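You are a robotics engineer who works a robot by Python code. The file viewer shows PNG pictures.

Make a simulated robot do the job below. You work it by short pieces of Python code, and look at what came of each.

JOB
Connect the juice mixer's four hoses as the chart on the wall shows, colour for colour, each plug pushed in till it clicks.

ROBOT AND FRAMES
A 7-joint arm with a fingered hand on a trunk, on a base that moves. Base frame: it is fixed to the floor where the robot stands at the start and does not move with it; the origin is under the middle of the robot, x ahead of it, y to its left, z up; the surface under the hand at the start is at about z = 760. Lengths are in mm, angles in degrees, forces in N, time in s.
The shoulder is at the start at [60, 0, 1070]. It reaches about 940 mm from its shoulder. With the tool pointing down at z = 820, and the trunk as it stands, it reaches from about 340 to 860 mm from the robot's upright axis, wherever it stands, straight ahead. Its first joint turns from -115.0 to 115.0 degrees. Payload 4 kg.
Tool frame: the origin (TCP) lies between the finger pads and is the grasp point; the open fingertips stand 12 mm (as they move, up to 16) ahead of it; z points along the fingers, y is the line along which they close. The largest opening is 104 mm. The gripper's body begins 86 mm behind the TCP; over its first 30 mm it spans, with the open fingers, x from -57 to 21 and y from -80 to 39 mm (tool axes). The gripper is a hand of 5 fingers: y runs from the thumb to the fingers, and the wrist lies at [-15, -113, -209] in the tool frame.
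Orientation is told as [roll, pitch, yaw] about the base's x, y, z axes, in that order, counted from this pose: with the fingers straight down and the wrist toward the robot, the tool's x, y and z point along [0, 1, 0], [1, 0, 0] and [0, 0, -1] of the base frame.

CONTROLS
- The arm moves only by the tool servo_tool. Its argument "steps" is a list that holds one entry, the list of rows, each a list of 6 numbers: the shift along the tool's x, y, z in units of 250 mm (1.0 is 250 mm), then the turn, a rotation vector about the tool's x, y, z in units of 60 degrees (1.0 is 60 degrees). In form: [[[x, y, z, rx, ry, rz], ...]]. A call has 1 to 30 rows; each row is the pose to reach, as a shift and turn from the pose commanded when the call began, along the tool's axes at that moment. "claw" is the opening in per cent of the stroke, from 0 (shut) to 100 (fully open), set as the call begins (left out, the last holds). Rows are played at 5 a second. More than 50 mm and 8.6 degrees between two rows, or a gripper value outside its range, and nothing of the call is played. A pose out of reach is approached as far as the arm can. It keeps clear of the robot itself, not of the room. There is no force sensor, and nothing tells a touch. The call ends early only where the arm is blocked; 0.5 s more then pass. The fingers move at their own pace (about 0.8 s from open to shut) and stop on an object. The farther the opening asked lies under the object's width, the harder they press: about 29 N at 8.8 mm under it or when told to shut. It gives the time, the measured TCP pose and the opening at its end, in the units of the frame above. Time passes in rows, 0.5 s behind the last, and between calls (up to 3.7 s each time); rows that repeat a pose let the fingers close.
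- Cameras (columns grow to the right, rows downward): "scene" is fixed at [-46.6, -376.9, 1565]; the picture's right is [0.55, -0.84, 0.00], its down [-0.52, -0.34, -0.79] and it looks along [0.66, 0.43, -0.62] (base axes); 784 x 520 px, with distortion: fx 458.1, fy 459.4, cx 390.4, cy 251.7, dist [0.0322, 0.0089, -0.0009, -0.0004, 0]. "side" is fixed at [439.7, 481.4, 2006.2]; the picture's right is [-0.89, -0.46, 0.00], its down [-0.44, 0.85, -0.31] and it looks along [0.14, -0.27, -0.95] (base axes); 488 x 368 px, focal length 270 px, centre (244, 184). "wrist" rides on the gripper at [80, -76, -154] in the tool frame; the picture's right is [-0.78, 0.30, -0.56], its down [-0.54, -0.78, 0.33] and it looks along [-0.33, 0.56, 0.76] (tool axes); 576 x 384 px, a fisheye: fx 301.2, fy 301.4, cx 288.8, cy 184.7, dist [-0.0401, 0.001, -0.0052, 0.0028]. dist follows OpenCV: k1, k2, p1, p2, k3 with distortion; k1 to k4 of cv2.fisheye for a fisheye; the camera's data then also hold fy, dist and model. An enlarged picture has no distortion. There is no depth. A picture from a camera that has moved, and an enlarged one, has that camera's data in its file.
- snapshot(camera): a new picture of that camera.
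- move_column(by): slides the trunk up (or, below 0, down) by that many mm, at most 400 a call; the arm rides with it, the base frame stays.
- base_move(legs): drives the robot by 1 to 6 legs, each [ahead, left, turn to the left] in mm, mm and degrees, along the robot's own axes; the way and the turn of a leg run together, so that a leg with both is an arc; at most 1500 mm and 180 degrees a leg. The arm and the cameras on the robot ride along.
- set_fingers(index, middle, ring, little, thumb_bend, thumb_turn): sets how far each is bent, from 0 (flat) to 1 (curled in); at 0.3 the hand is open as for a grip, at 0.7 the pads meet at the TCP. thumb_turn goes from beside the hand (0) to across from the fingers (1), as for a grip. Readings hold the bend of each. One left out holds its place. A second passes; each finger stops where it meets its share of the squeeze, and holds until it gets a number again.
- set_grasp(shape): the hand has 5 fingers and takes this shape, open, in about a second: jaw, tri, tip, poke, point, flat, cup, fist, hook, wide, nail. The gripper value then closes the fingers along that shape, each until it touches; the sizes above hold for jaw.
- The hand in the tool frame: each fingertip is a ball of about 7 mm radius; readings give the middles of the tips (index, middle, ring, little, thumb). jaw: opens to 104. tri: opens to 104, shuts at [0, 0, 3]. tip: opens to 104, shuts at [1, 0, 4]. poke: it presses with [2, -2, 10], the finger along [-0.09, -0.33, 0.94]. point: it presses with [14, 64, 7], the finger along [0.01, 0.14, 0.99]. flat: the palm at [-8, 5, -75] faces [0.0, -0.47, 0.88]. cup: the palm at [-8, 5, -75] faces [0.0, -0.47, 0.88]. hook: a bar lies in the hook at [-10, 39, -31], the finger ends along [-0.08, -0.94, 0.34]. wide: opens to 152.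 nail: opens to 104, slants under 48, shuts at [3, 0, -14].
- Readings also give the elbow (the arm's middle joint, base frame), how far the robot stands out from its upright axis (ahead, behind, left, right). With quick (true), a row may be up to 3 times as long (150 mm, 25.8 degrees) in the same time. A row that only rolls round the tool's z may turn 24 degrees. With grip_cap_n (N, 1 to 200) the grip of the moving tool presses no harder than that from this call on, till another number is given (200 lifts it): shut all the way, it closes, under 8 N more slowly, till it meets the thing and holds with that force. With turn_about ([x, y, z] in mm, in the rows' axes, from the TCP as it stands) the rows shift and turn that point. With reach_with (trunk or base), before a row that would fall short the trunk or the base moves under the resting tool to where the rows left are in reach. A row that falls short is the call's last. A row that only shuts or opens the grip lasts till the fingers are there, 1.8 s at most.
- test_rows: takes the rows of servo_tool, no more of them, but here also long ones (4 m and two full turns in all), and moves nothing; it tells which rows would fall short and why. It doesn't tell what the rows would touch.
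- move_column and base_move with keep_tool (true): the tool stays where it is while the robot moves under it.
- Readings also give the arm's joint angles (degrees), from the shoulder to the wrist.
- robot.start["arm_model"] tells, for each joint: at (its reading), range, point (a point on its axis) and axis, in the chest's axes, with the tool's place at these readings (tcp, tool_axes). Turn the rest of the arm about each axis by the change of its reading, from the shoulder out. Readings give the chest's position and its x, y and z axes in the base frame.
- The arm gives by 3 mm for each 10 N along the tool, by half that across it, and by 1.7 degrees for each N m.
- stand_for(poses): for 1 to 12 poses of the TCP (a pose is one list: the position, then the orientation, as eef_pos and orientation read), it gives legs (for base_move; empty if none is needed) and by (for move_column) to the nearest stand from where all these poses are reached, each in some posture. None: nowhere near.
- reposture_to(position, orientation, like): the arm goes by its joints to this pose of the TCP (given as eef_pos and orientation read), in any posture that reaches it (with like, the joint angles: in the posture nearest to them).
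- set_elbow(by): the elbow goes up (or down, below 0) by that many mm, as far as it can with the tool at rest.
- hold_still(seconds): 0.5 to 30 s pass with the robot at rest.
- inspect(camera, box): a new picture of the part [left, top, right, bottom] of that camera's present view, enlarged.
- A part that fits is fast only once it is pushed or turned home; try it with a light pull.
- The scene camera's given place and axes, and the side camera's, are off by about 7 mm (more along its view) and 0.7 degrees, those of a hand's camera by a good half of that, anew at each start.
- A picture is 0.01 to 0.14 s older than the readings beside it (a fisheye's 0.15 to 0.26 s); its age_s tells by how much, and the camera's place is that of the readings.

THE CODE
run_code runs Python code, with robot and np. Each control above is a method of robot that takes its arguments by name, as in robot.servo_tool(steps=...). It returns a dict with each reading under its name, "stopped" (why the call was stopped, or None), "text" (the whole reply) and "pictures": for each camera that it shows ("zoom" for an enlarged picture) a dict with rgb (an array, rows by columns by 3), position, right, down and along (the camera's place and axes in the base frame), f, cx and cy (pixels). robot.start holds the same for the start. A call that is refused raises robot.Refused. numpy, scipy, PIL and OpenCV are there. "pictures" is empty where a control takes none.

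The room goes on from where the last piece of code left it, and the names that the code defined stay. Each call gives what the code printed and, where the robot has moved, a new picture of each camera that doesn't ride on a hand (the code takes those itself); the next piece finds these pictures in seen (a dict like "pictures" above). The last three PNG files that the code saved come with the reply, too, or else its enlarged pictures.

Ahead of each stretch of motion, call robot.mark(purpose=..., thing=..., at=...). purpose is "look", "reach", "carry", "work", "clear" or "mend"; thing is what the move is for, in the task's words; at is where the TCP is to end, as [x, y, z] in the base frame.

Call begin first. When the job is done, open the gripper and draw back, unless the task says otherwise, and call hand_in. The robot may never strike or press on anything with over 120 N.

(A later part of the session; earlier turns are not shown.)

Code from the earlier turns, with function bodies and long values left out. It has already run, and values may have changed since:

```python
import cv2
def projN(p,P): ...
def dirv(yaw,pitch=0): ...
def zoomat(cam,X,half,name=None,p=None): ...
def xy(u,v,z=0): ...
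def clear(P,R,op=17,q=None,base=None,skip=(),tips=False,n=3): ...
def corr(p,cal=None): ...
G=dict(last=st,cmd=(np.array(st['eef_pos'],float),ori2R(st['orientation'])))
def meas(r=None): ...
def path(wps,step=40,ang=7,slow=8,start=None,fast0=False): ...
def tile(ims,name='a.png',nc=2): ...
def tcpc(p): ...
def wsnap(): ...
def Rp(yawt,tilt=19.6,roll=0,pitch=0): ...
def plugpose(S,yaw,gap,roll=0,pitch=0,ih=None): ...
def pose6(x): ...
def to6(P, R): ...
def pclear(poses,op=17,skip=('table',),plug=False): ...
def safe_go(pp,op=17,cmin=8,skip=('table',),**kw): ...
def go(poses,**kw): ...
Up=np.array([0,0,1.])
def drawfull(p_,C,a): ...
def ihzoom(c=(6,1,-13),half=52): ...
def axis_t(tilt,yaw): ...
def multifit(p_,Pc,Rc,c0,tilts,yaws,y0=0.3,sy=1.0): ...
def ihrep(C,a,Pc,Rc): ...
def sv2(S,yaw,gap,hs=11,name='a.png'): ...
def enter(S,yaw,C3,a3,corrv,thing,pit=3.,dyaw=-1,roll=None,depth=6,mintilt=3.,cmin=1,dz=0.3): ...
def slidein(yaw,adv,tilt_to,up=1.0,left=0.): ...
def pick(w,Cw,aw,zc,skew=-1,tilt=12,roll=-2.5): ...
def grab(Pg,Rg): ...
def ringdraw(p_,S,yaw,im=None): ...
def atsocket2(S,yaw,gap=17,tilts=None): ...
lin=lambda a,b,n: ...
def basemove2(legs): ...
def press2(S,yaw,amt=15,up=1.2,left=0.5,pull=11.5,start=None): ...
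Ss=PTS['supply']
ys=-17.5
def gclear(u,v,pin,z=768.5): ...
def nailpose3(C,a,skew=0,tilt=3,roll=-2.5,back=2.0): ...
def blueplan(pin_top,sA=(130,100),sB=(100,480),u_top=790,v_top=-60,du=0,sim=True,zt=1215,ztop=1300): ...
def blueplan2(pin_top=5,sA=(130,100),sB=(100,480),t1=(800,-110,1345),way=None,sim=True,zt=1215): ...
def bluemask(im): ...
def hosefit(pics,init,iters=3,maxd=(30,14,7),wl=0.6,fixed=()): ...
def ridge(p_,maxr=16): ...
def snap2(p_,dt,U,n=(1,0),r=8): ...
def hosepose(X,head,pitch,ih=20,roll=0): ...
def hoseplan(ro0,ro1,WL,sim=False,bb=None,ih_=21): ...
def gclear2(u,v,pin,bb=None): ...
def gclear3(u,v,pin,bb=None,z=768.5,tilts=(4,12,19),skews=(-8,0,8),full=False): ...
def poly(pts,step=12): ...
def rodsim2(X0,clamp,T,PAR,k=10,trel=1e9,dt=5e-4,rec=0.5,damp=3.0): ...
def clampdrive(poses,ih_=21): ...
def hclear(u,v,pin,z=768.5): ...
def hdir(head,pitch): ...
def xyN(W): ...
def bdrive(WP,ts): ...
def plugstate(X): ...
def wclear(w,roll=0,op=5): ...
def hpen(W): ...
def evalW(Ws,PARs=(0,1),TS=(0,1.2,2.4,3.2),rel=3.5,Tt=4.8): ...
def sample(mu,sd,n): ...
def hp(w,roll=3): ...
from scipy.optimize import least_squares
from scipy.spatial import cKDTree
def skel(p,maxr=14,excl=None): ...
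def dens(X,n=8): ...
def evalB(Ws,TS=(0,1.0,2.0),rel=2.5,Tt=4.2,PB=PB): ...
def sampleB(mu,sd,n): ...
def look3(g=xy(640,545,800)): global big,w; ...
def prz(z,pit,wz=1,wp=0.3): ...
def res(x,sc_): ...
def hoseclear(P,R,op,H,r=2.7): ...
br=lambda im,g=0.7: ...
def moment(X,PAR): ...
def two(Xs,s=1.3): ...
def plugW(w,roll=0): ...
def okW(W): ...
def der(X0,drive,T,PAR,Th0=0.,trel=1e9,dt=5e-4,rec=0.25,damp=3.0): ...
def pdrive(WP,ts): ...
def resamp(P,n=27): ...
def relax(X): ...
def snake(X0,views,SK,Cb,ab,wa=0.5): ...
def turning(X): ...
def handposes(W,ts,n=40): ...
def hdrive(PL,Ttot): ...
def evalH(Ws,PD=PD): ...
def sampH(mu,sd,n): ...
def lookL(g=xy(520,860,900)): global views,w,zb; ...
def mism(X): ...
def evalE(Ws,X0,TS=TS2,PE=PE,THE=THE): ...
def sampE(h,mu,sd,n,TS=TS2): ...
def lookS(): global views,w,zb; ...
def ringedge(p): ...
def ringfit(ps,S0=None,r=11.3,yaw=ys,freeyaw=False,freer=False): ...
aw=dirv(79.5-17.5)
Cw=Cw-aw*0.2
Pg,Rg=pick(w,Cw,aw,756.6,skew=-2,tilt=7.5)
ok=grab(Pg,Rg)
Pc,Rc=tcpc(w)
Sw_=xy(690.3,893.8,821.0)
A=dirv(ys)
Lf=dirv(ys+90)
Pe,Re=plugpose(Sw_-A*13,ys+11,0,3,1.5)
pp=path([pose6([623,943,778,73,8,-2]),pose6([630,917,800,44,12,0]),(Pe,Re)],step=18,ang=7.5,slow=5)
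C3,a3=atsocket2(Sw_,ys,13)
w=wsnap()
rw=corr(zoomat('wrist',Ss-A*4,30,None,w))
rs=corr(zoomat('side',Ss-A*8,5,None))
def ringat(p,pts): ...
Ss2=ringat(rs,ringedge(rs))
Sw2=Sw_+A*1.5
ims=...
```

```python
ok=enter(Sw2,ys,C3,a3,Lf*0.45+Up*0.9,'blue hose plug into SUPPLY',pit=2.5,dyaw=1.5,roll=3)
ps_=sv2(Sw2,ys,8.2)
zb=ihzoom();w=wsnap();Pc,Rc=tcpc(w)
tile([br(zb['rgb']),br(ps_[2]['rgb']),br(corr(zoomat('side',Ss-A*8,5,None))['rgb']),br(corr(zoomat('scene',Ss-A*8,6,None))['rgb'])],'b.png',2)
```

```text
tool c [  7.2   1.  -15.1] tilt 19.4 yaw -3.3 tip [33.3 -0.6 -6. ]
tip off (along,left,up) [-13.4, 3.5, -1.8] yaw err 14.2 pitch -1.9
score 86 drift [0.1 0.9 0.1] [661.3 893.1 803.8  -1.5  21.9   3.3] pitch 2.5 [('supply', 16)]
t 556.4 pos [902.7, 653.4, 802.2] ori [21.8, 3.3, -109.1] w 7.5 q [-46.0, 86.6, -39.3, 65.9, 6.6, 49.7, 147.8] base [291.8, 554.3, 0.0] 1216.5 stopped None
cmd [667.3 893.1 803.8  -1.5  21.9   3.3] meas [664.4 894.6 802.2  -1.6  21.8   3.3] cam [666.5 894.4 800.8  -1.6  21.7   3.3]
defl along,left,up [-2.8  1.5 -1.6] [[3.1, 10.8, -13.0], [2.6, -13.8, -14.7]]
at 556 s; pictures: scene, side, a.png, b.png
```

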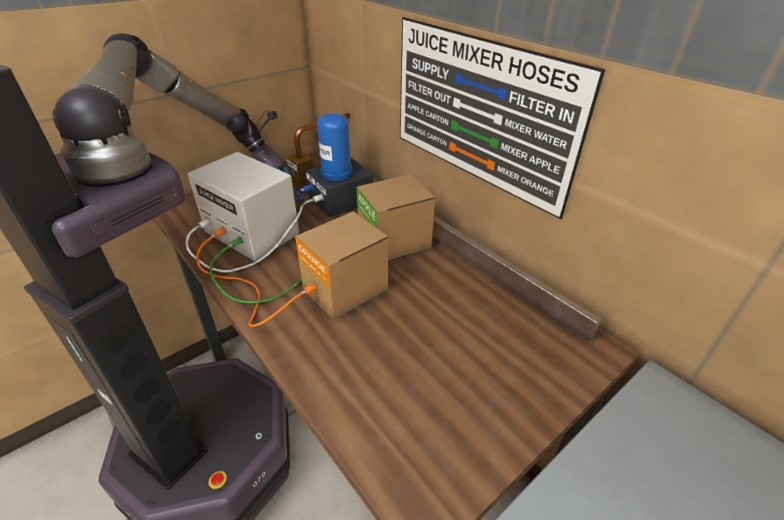

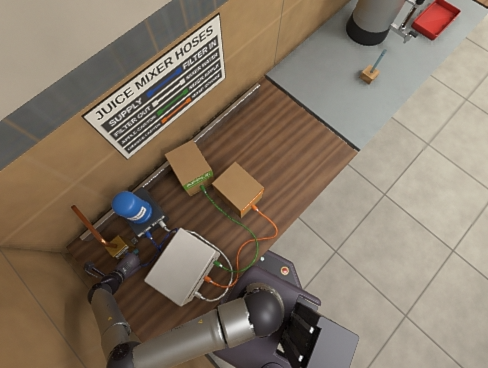

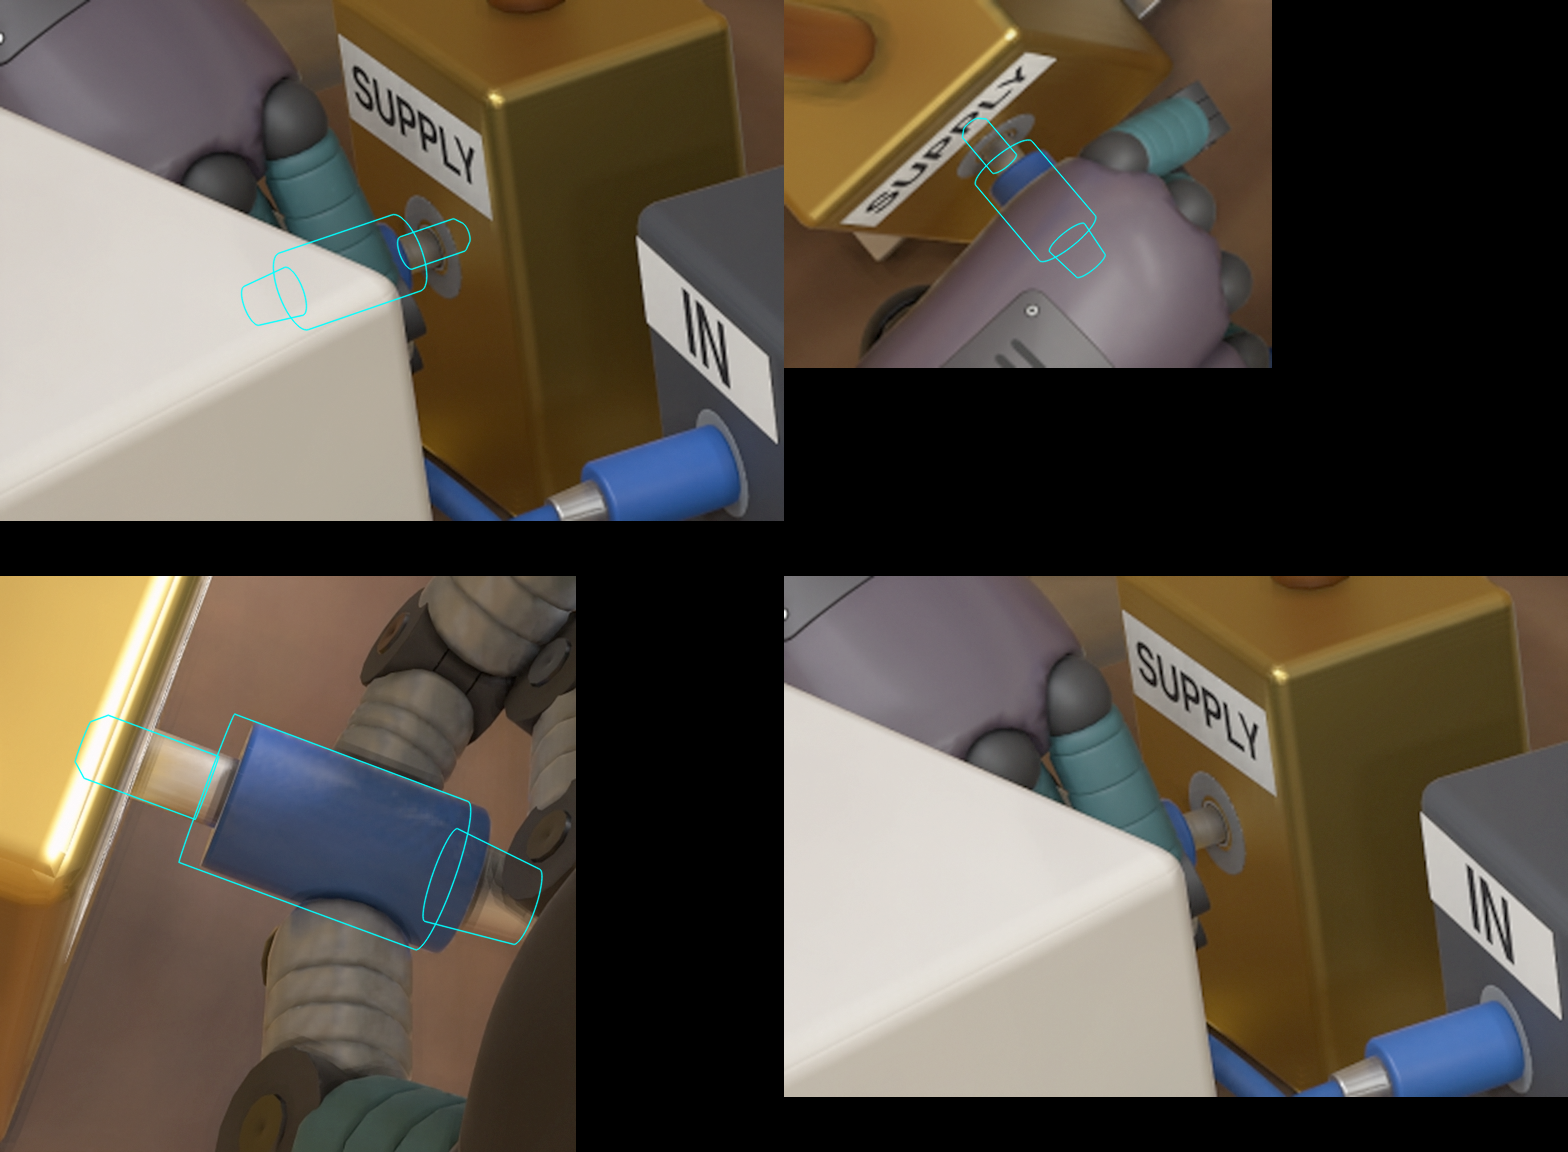

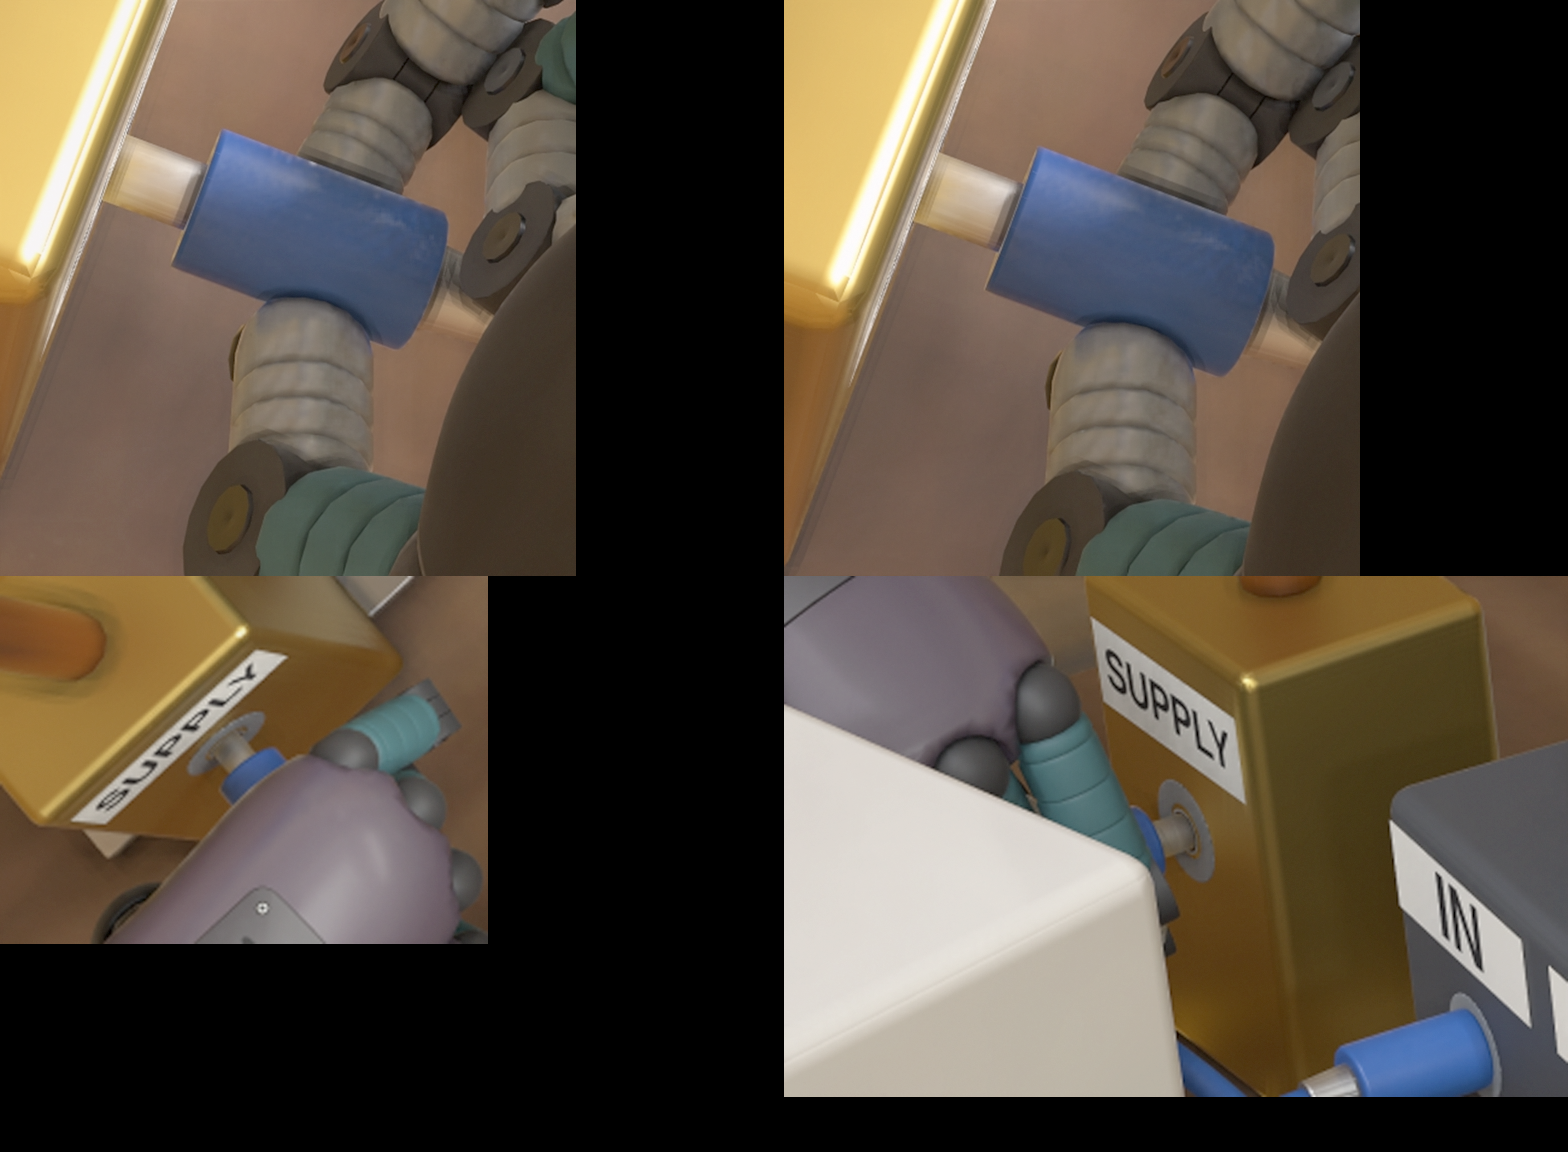

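```python
robot.mark(purpose='work',thing='blue hose plug into SUPPLY',at=[float(x) for x in G['cmd'][0]+A*12])
P0_,R0_=G['cmd'];O=Up*0.6+Lf*1.2
go([(P0_+A*0.5+O,R0_),(P0_+A*2.5+O,R0_),(P0_+A*4.5+O,R0_),(P0_+A*5.5+O,R0_)])
def sv3(gap):
    ps_=sv2(Sw2,ys,gap,name='c.png');zb=ihzoom()
    tile([br(drawfull(ps_[2],Sw2-A*(13.55+gap),A)),br(zb['rgb']),br(corr(zoomat('side',Ss-A*8,5,None))['rgb']),br(corr(zoomat('scene',Ss-A*8,6,None))['rgb'])],'a.png',2)
    import os;os.remove('c.png')
sv3(5)
```

```text
t 557.6 pos [907.8, 650.5, 803.1] ori [21.7, 3.4, -109.2] w 7.4 q [-45.4, 86.9, -39.4, 64.7, 6.6, 50.3, 147.6] base [291.8, 554.3, 0.0] 1215.1 stopped None
cmd [672.8 894.3 804.4  -1.5  21.9   3.3] meas [670.2 893.4 803.1  -1.7  21.7   3.4] cam [670.5 894.5 802.2  -1.7  21.8   3.3]
defl along,left,up [-2.6 -1.  -1.3] [[3.1, 10.8, -13.0], [2.6, -13.8, -14.7]]
at 558 s; pictures: scene, side, a.png
```

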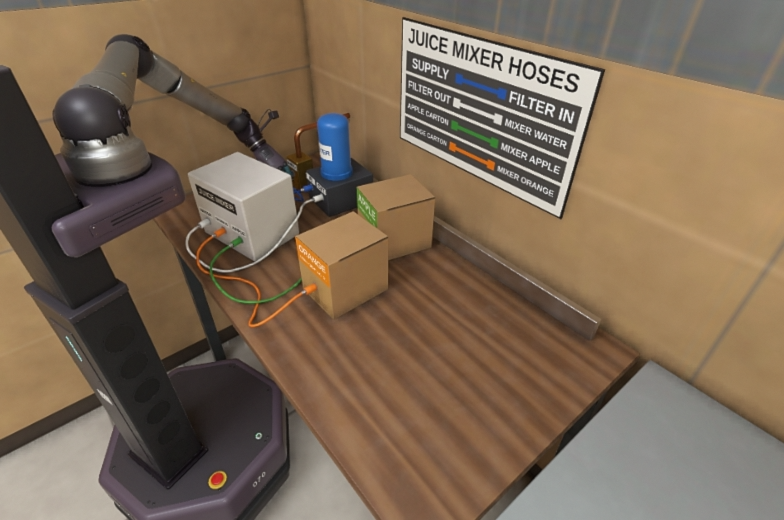

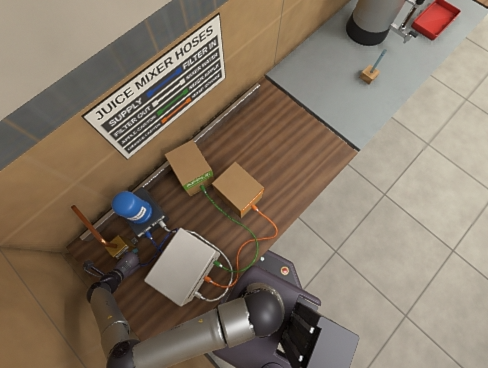

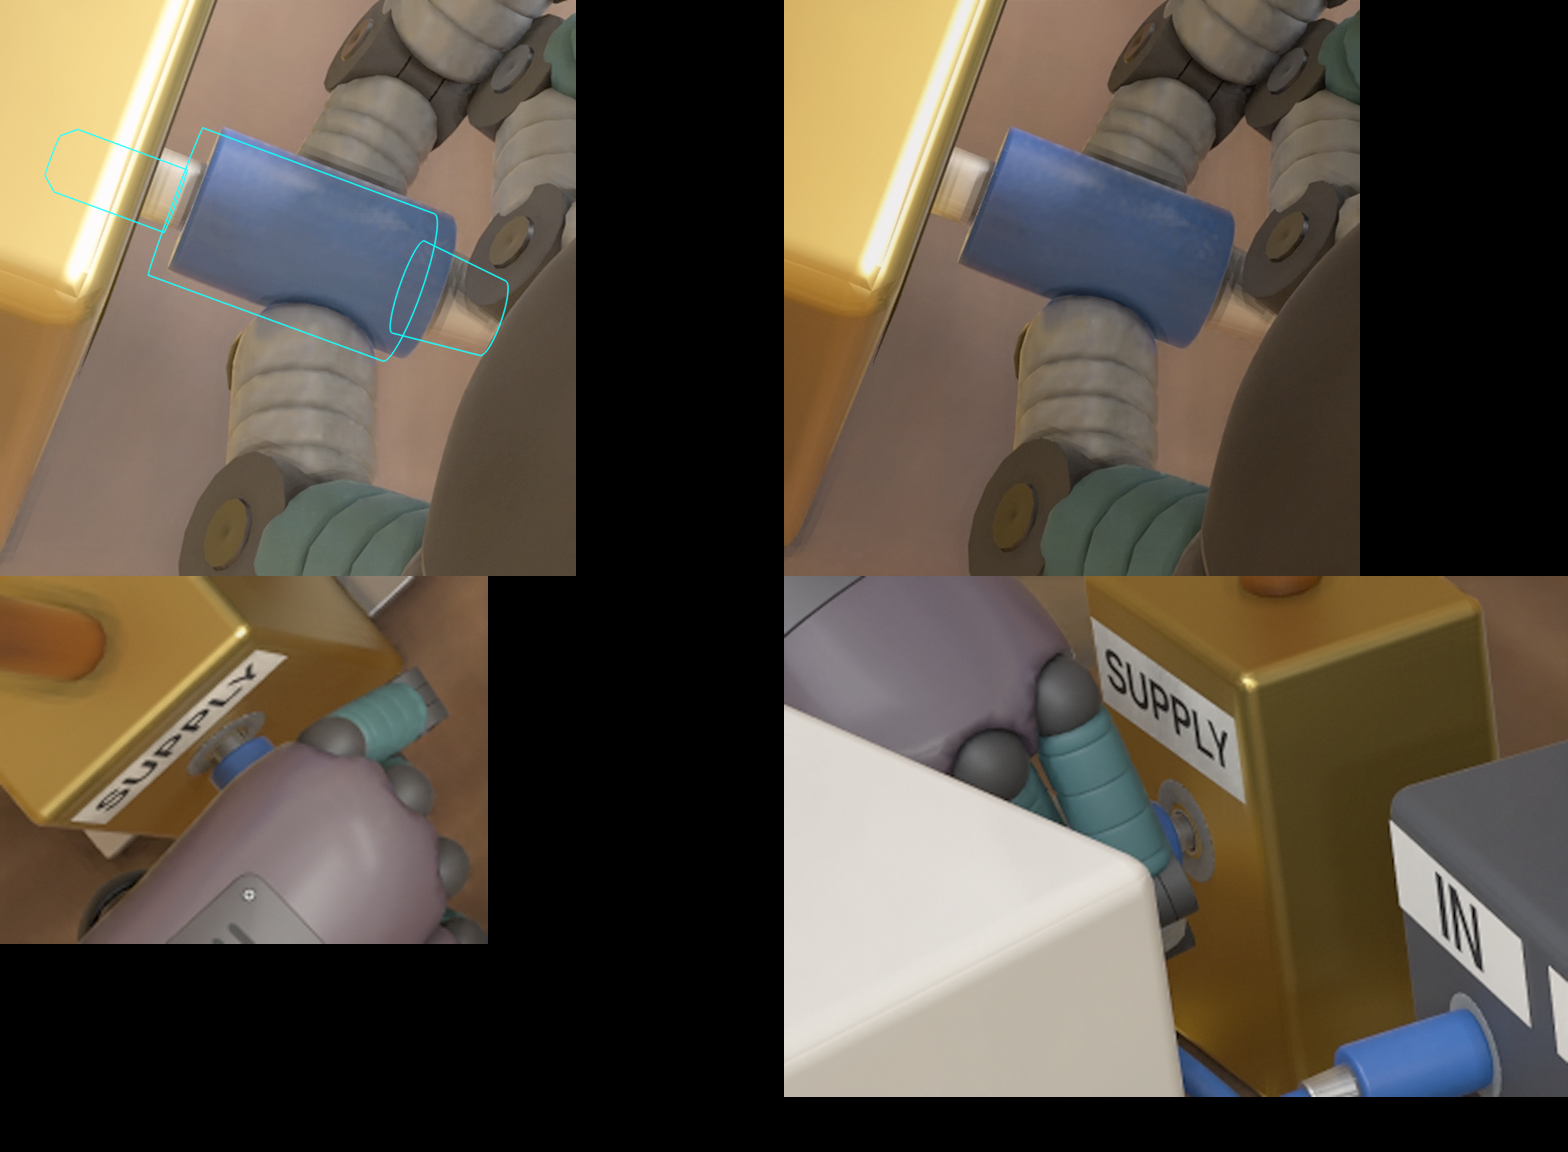

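```python
slidein(ys,4,15,up=0.4,left=-0.3)
sv3(3)
```

```text
[674.9 894.1 804.8  -1.5  15.    3.3] [('supply', 7)]
t 558.8 pos [910.0, 650.9, 802.4] ori [15.2, 3.1, -109.3] w 6.8 q [-41.2, 86.0, -36.7, 60.7, 6.7, 55.5, 141.4] base [291.8, 554.3, 0.0] 1215.1 stopped None
cmd [674.9 894.1 804.8  -1.5  15.    3.3] meas [672.2 894.4 802.4  -1.8  15.2   3.1] cam [671.1 897.4 802.6  -1.7  15.3   3.2]
defl along,left,up [-2.7  0.3 -2.4] [[3.2, 11.2, -11.6], [0.9, -13.1, -15.9]]
at 559 s; pictures: scene, side, a.png
```

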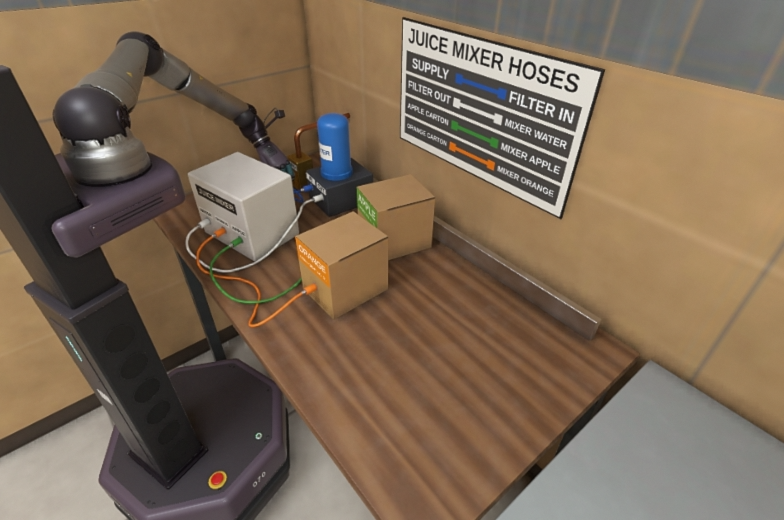

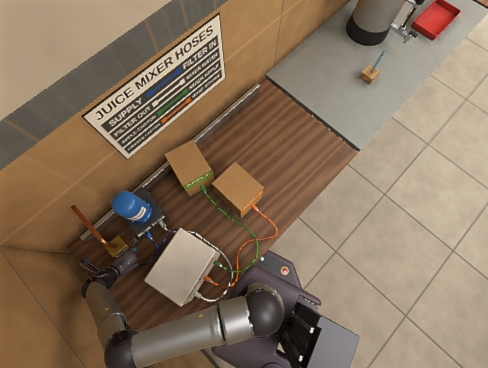

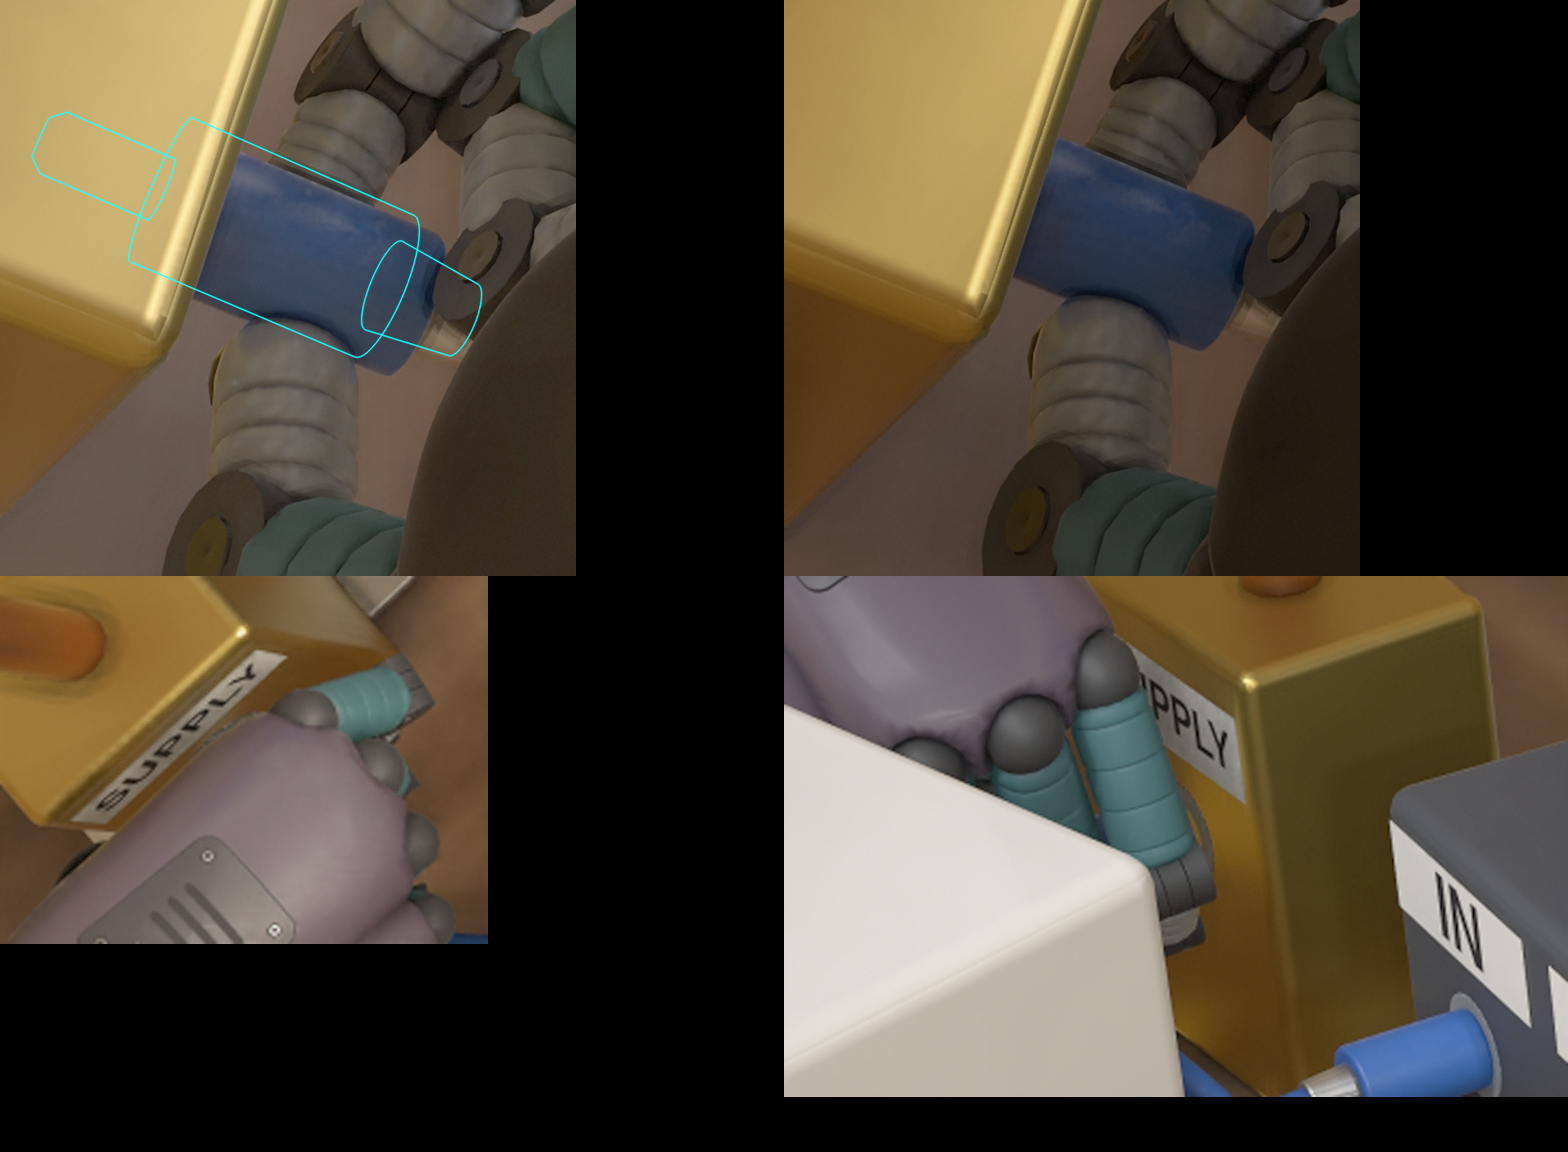

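```python
m_before=meas()[0].copy()
press2(Sw2,ys,amt=15,up=0.5,left=0.0,pull=13)
print('net advance',(meas()[0]-m_before)@A)
sv3(0)
```

```text
t 560.6 pos [915.9, 650.1, 800.6] ori [15.2, 3.2, -109.5] w 4.3 q [-39.8, 87.2, -36.7, 57.9, 6.8, 56.8, 141.2] base [291.6, 554.3, 0.1] 1214.4 stopped None
!! off by 12.808126532770668
pressed: advance 5.9 defl [-11.8   1.3  -4.7] [[2.9, 9.6, -11.8], [-0.3, -12.5, -17.2]]
t 561.7 pos [915.8, 650.7, 800.4] ori [15.1, 3.3, -109.3] w 4.4 q [-40.6, 86.5, -36.7, 59.6, 6.8, 55.8, 141.2] base [292.2, 554.2, 0.0] 1215.4 stopped None
net advance 5.591699474240507
cmd [676.9 894.1 805.3  -1.5  15.    3.3] meas [677.7 896.  800.4  -1.8  15.1   3.3] cam [677.2 896.1 800.3  -1.8  15.2   3.2]
defl along,left,up [ 0.9  1.9 -4.9] [[2.9, 9.6, -11.8], [0.4, -11.7, -17.5]]
at 562 s; pictures: scene, side, a.png
```

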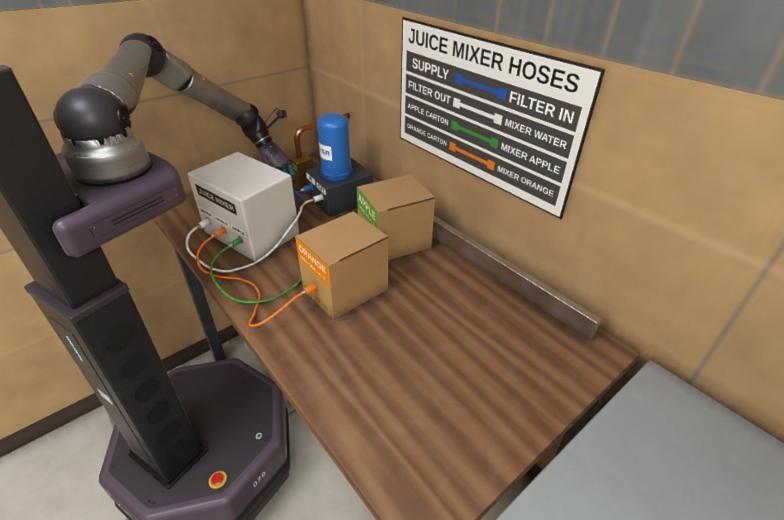

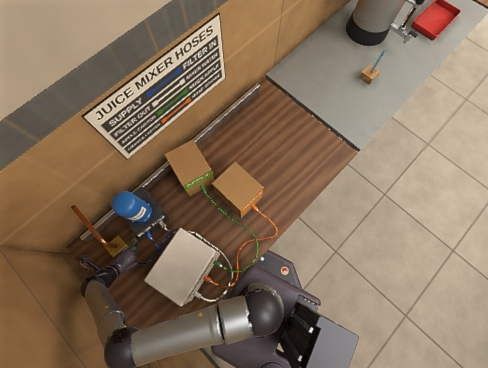

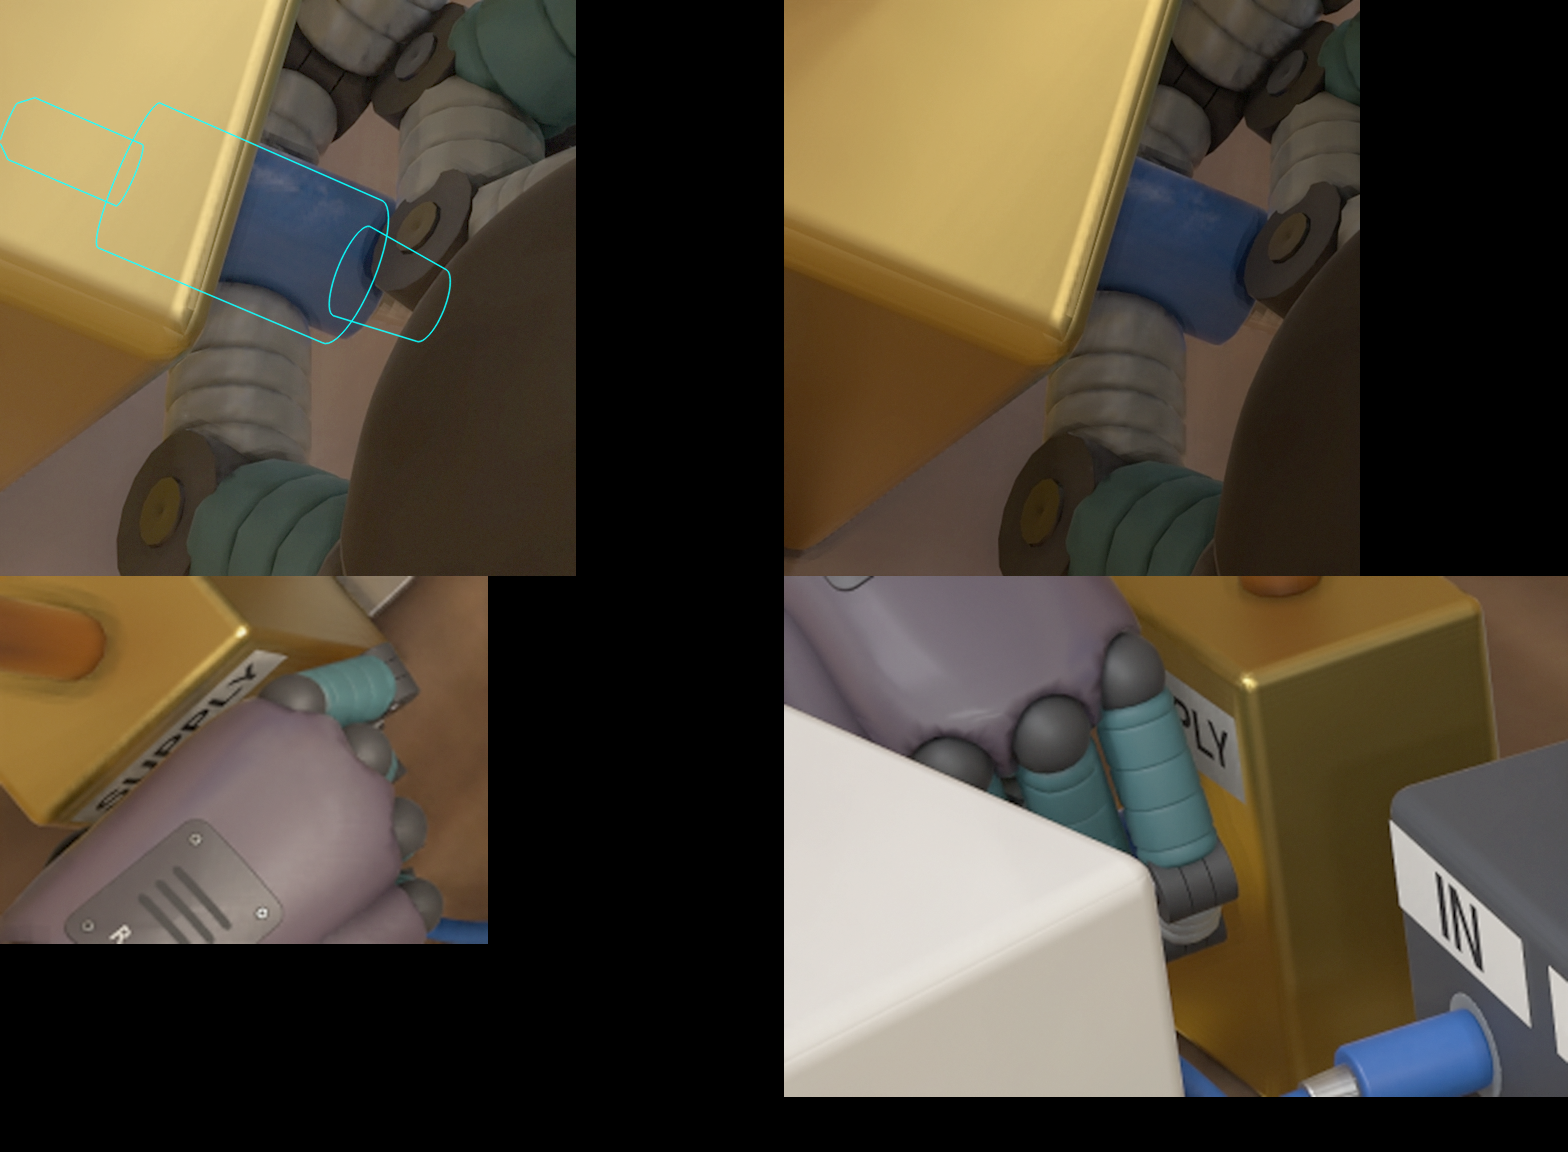

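```python
m1=meas()[0].copy();P0_,R0_=G['cmd']
go([(P0_-A*1.5-Up*1.2+Lf*0.6,R0_),(P0_-A*3.2-Up*2+Lf*1.0,R0_),(P0_-A*3.2-Up*2+Lf*1.0,R0_)])
print('moved along',(meas()[0]-m1)@A)
sv3(0)
```

```text
t 562.5 pos [914.3, 651.1, 800.3] ori [15.1, 3.3, -109.3] w 4.4 q [-40.8, 86.4, -36.7, 59.8, 6.7, 55.7, 141.3] base [291.9, 554.2, 0.0] 1215.5 stopped None
moved along -1.550857745924043
cmd [673.7 895.1 803.3  -1.5  15.    3.3] meas [676.2 895.9 800.3  -1.8  15.1   3.3] cam [676.1 896.  800.6  -1.6  15.3   3.3]
defl along,left,up [ 2.5  0.8 -3. ] [[2.9, 9.6, -11.8], [0.9, -11.9, -16.4]]
at 563 s; pictures: scene, side, a.png
```

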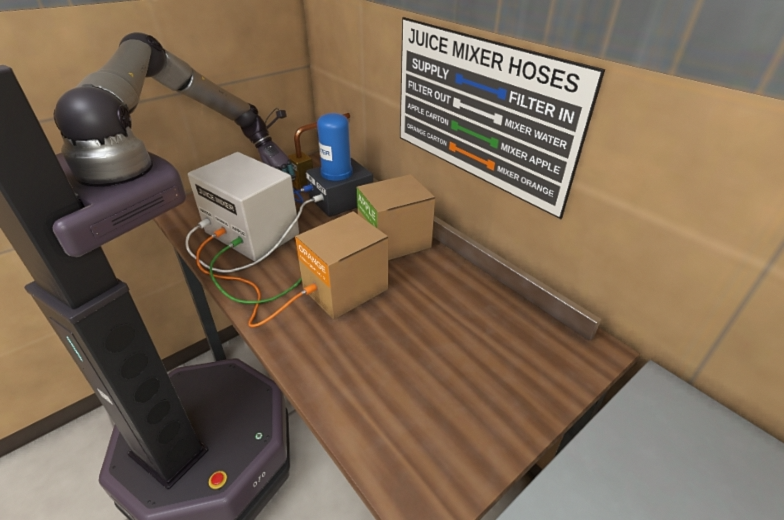

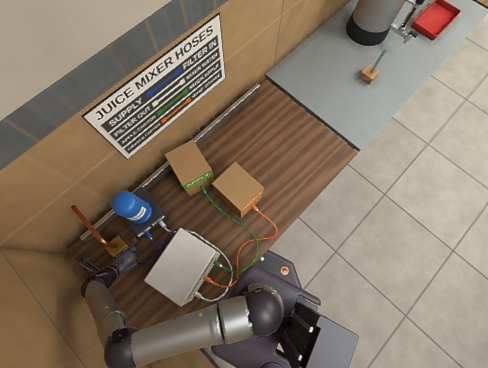

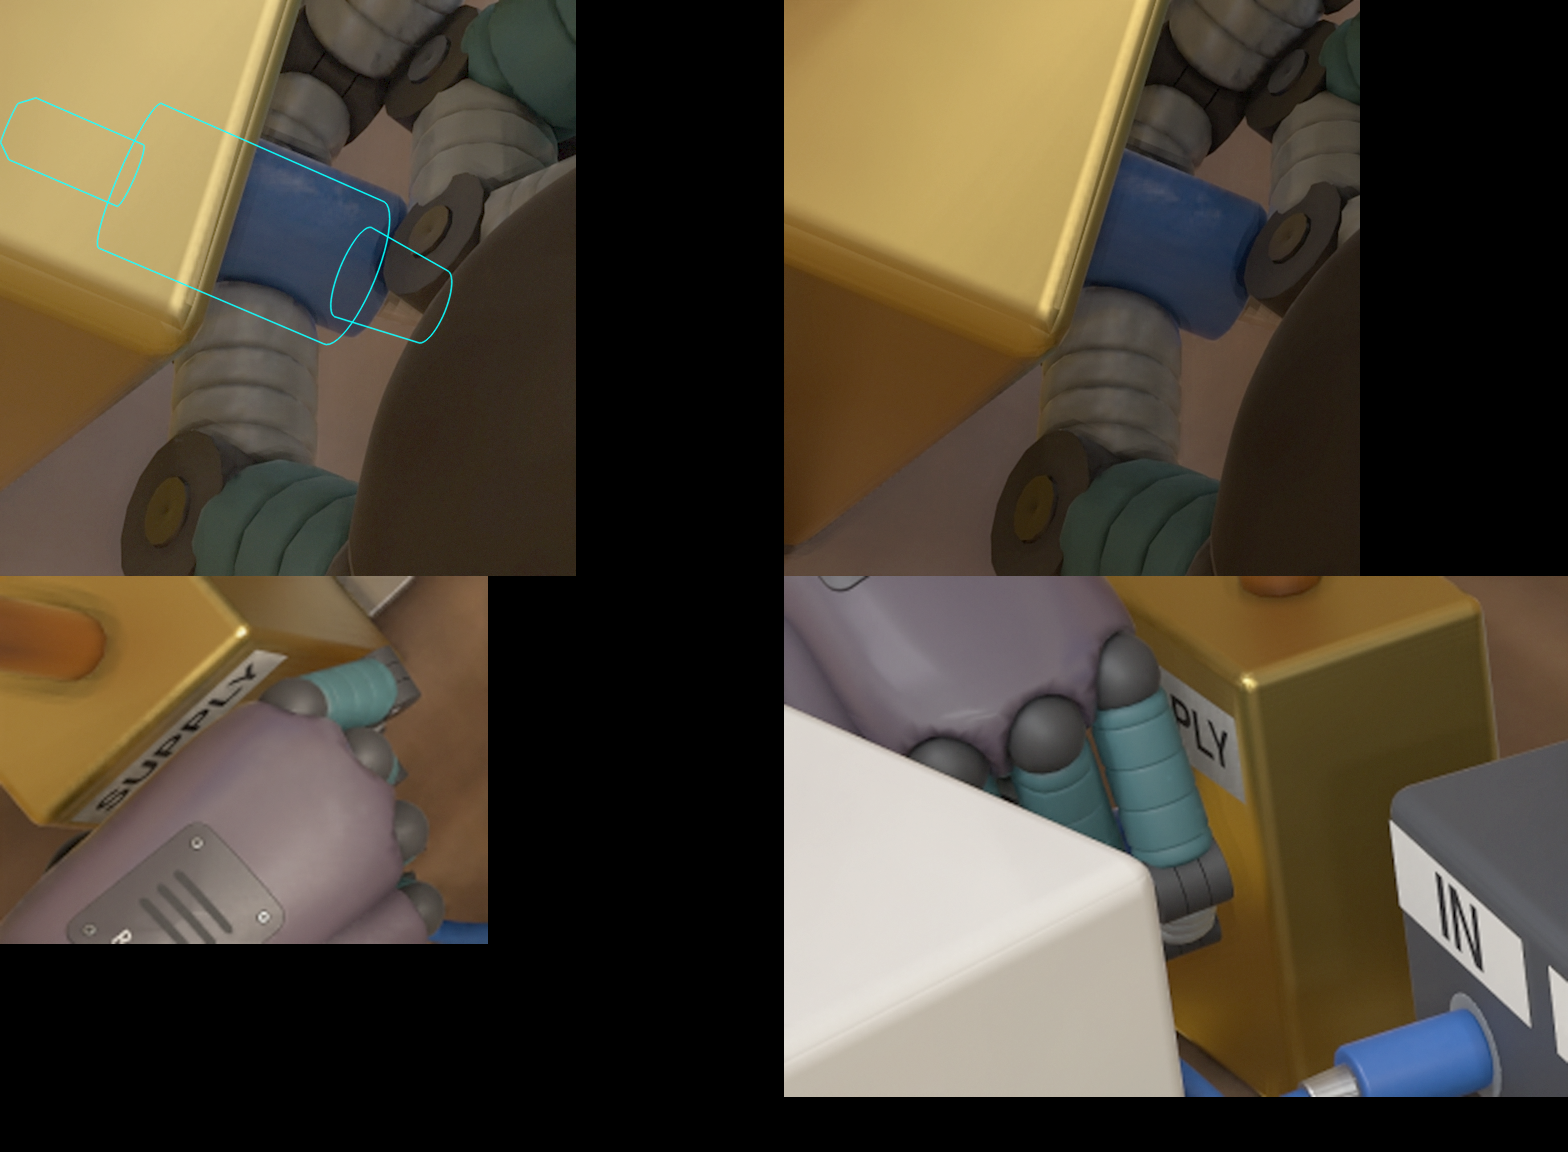

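```python
zA=ihzoom();sA=corr(zoomat('scene',Ss-A*8,6,None))
m1=meas()[0].copy();P0_,R0_=G['cmd']
go([(P0_-A*1.3-Up*0.5,R0_),(P0_-A*2.5-Up*0.8,R0_),(P0_-A*2.5-Up*0.8,R0_)])
d_=meas()[0]-G['cmd'][0];print('moved along',(meas()[0]-m1)@A,'defl',np.round([d_@A,d_@Lf,d_[2]],1),G['last']['fingertips'][0],G['last']['fingertips'][4])
zB=ihzoom();sB=corr(zoomat('scene',Ss-A*8,6,None))
def shift(a,b,box):
    x0,y0,x1,y1=box;g=lambda p:cv2.cvtColor(np.asarray(p['rgb']),cv2.COLOR_RGB2GRAY).astype(np.float32)
    r=cv2.matchTemplate(g(b)[max(0,y0-40):y1+40,max(0,x0-40):x1+40],g(a)[y0:y1,x0:x1],cv2.TM_CCOEFF_NORMED);_,mx,_,l=cv2.minMaxLoc(r);return (l[0]-min(40,x0),l[1]-min(40,y0),round(mx,2))
print('block corner',shift(zA,zB,(200,270,300,370)),'plug rear',shift(zA,zB,(400,270,460,350)),'hand in scene',shift(sA,sB,(230,60,400,250)))
tile([br(zA['rgb'],0.55),br(zB['rgb'],0.55)],'a.png',2)
```

```text
t 563.2 pos [912.3, 652.6, 801.6] ori [15.2, 3.3, -109.1] w 4.4 q [-40.9, 86.2, -36.7, 60.2, 6.7, 55.4, 141.3] base [291.9, 554.2, 0.0] 1215.5 stopped None
moved along -2.3584926007528635 defl [ 2.7  1.6 -0.9] [2.9, 9.6, -11.8] [1.5, -12.4, -17.2]
block corner (-9, -9, 1.0) plug rear (-4, -5, 0.98) hand in scene (-3, -1, 0.98)
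at 563 s; pictures: scene, side, a.png
```

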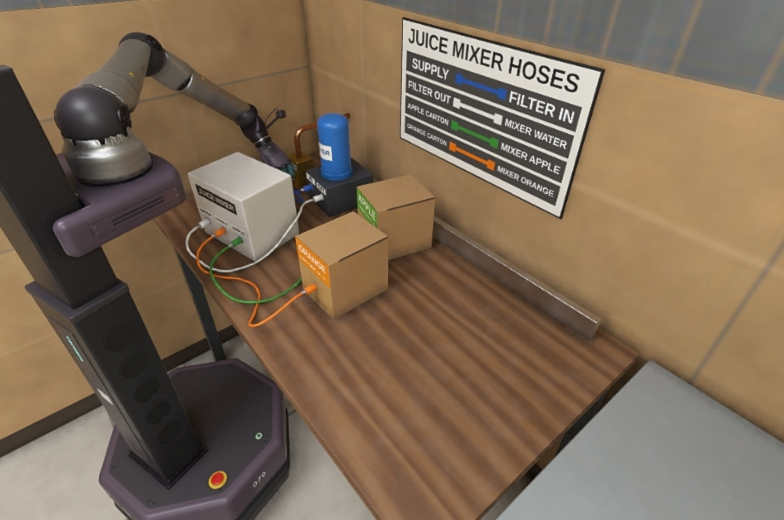

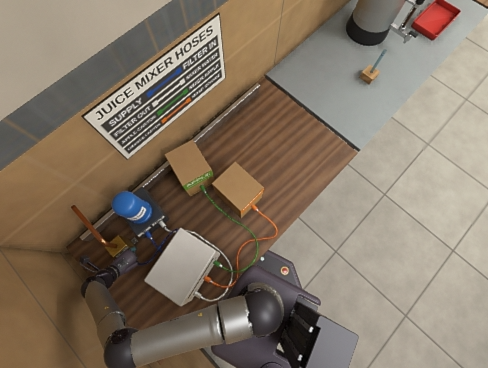

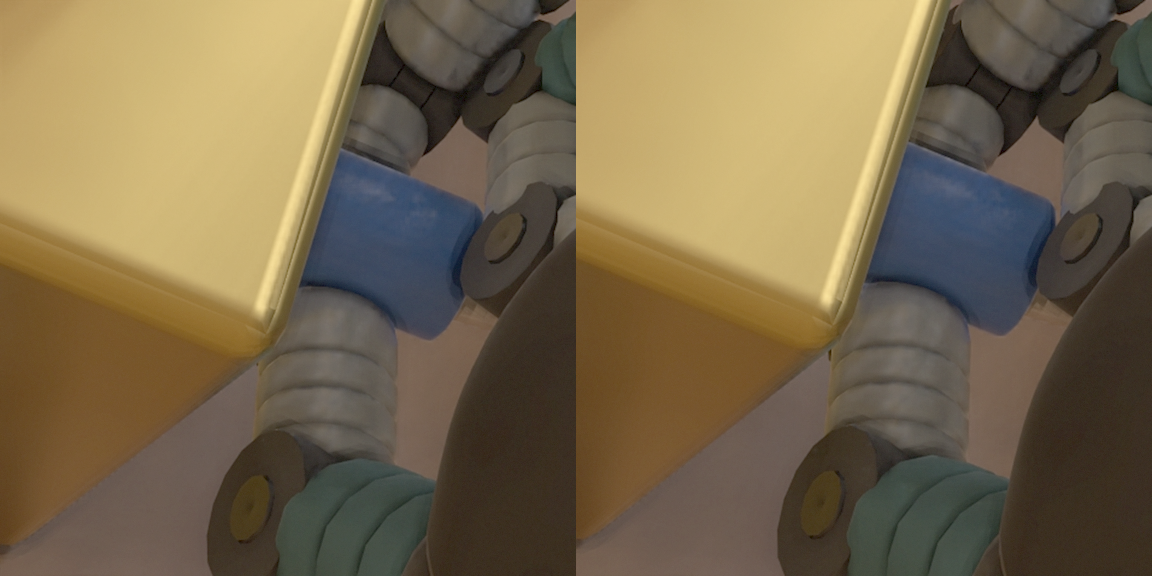

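```python
P0_,R0_=G['cmd'];P1=P0_+A*7
go([(P0_+A*3.5,R0_),(P1,R0_),(P1,R0_)])
R1_=Rp(0,18,3)
pp=[(P1-A*0.5,R0_),(P1-A*1,R0_),(P1-A*1,R0_)]+path([(P1-A*9+Up*14,R0_),(P1-A*20+Up*45,R0_),(P1-A*50+Up*150,R1_),(xy(570,850,1090),Rp(5,15,3))],step=34,ang=5,slow=10,start=(P1-A*1,R0_))
print(pclear(pp,op=30).round())
robot.mark(purpose='clear',thing='blue hose plug in SUPPLY',at=[float(x) for x in pp[-1][0]])
safe_go(pp,op=30,cmin=-3,claw=28)
w=wsnap()
ps_=[corr(zoomat('scene',Ss-A*15,6,None)),corr(zoomat('side',Ss-A*15,5,None)),corr(zoomat('wrist',Ss-A*15,22,None,w))]
tile([br(ps_[0]['rgb']),cv2.resize(br(ps_[1]['rgb']),None,fx=1.5,fy=1.5),br(ps_[2]['rgb']),br(w['rgb'])],'a.png',2)
```

```text
t 564.1 pos [914.4, 651.6, 800.5] ori [15.1, 3.2, -109.2] w 3.7 q [-40.4, 86.7, -36.7, 59.1, 6.8, 56.2, 141.1] base [291.7, 554.3, 0.1] 1216.0 stopped None
[  6.   6.   6.  13.  21.  33.  50.  48.  52.  59.  67.  78.  89.  97.
 103.]
 15 rows; end q [-64.  43. -54.  98.  -3.  60. 127.] err 0 margin 32 jump 5 ('supply', 6, 0)
t 568.3 pos [800.4, 642.2, 1088.7] ori [15.1, 3.0, -102.8] w 29.4 q [-62.9, 41.0, -50.0, 98.4, -6.5, 60.5, 130.6] base [291.9, 554.3, 0.0] 1214.3 stopped None
at 568 s; pictures: scene, side, a.png
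```

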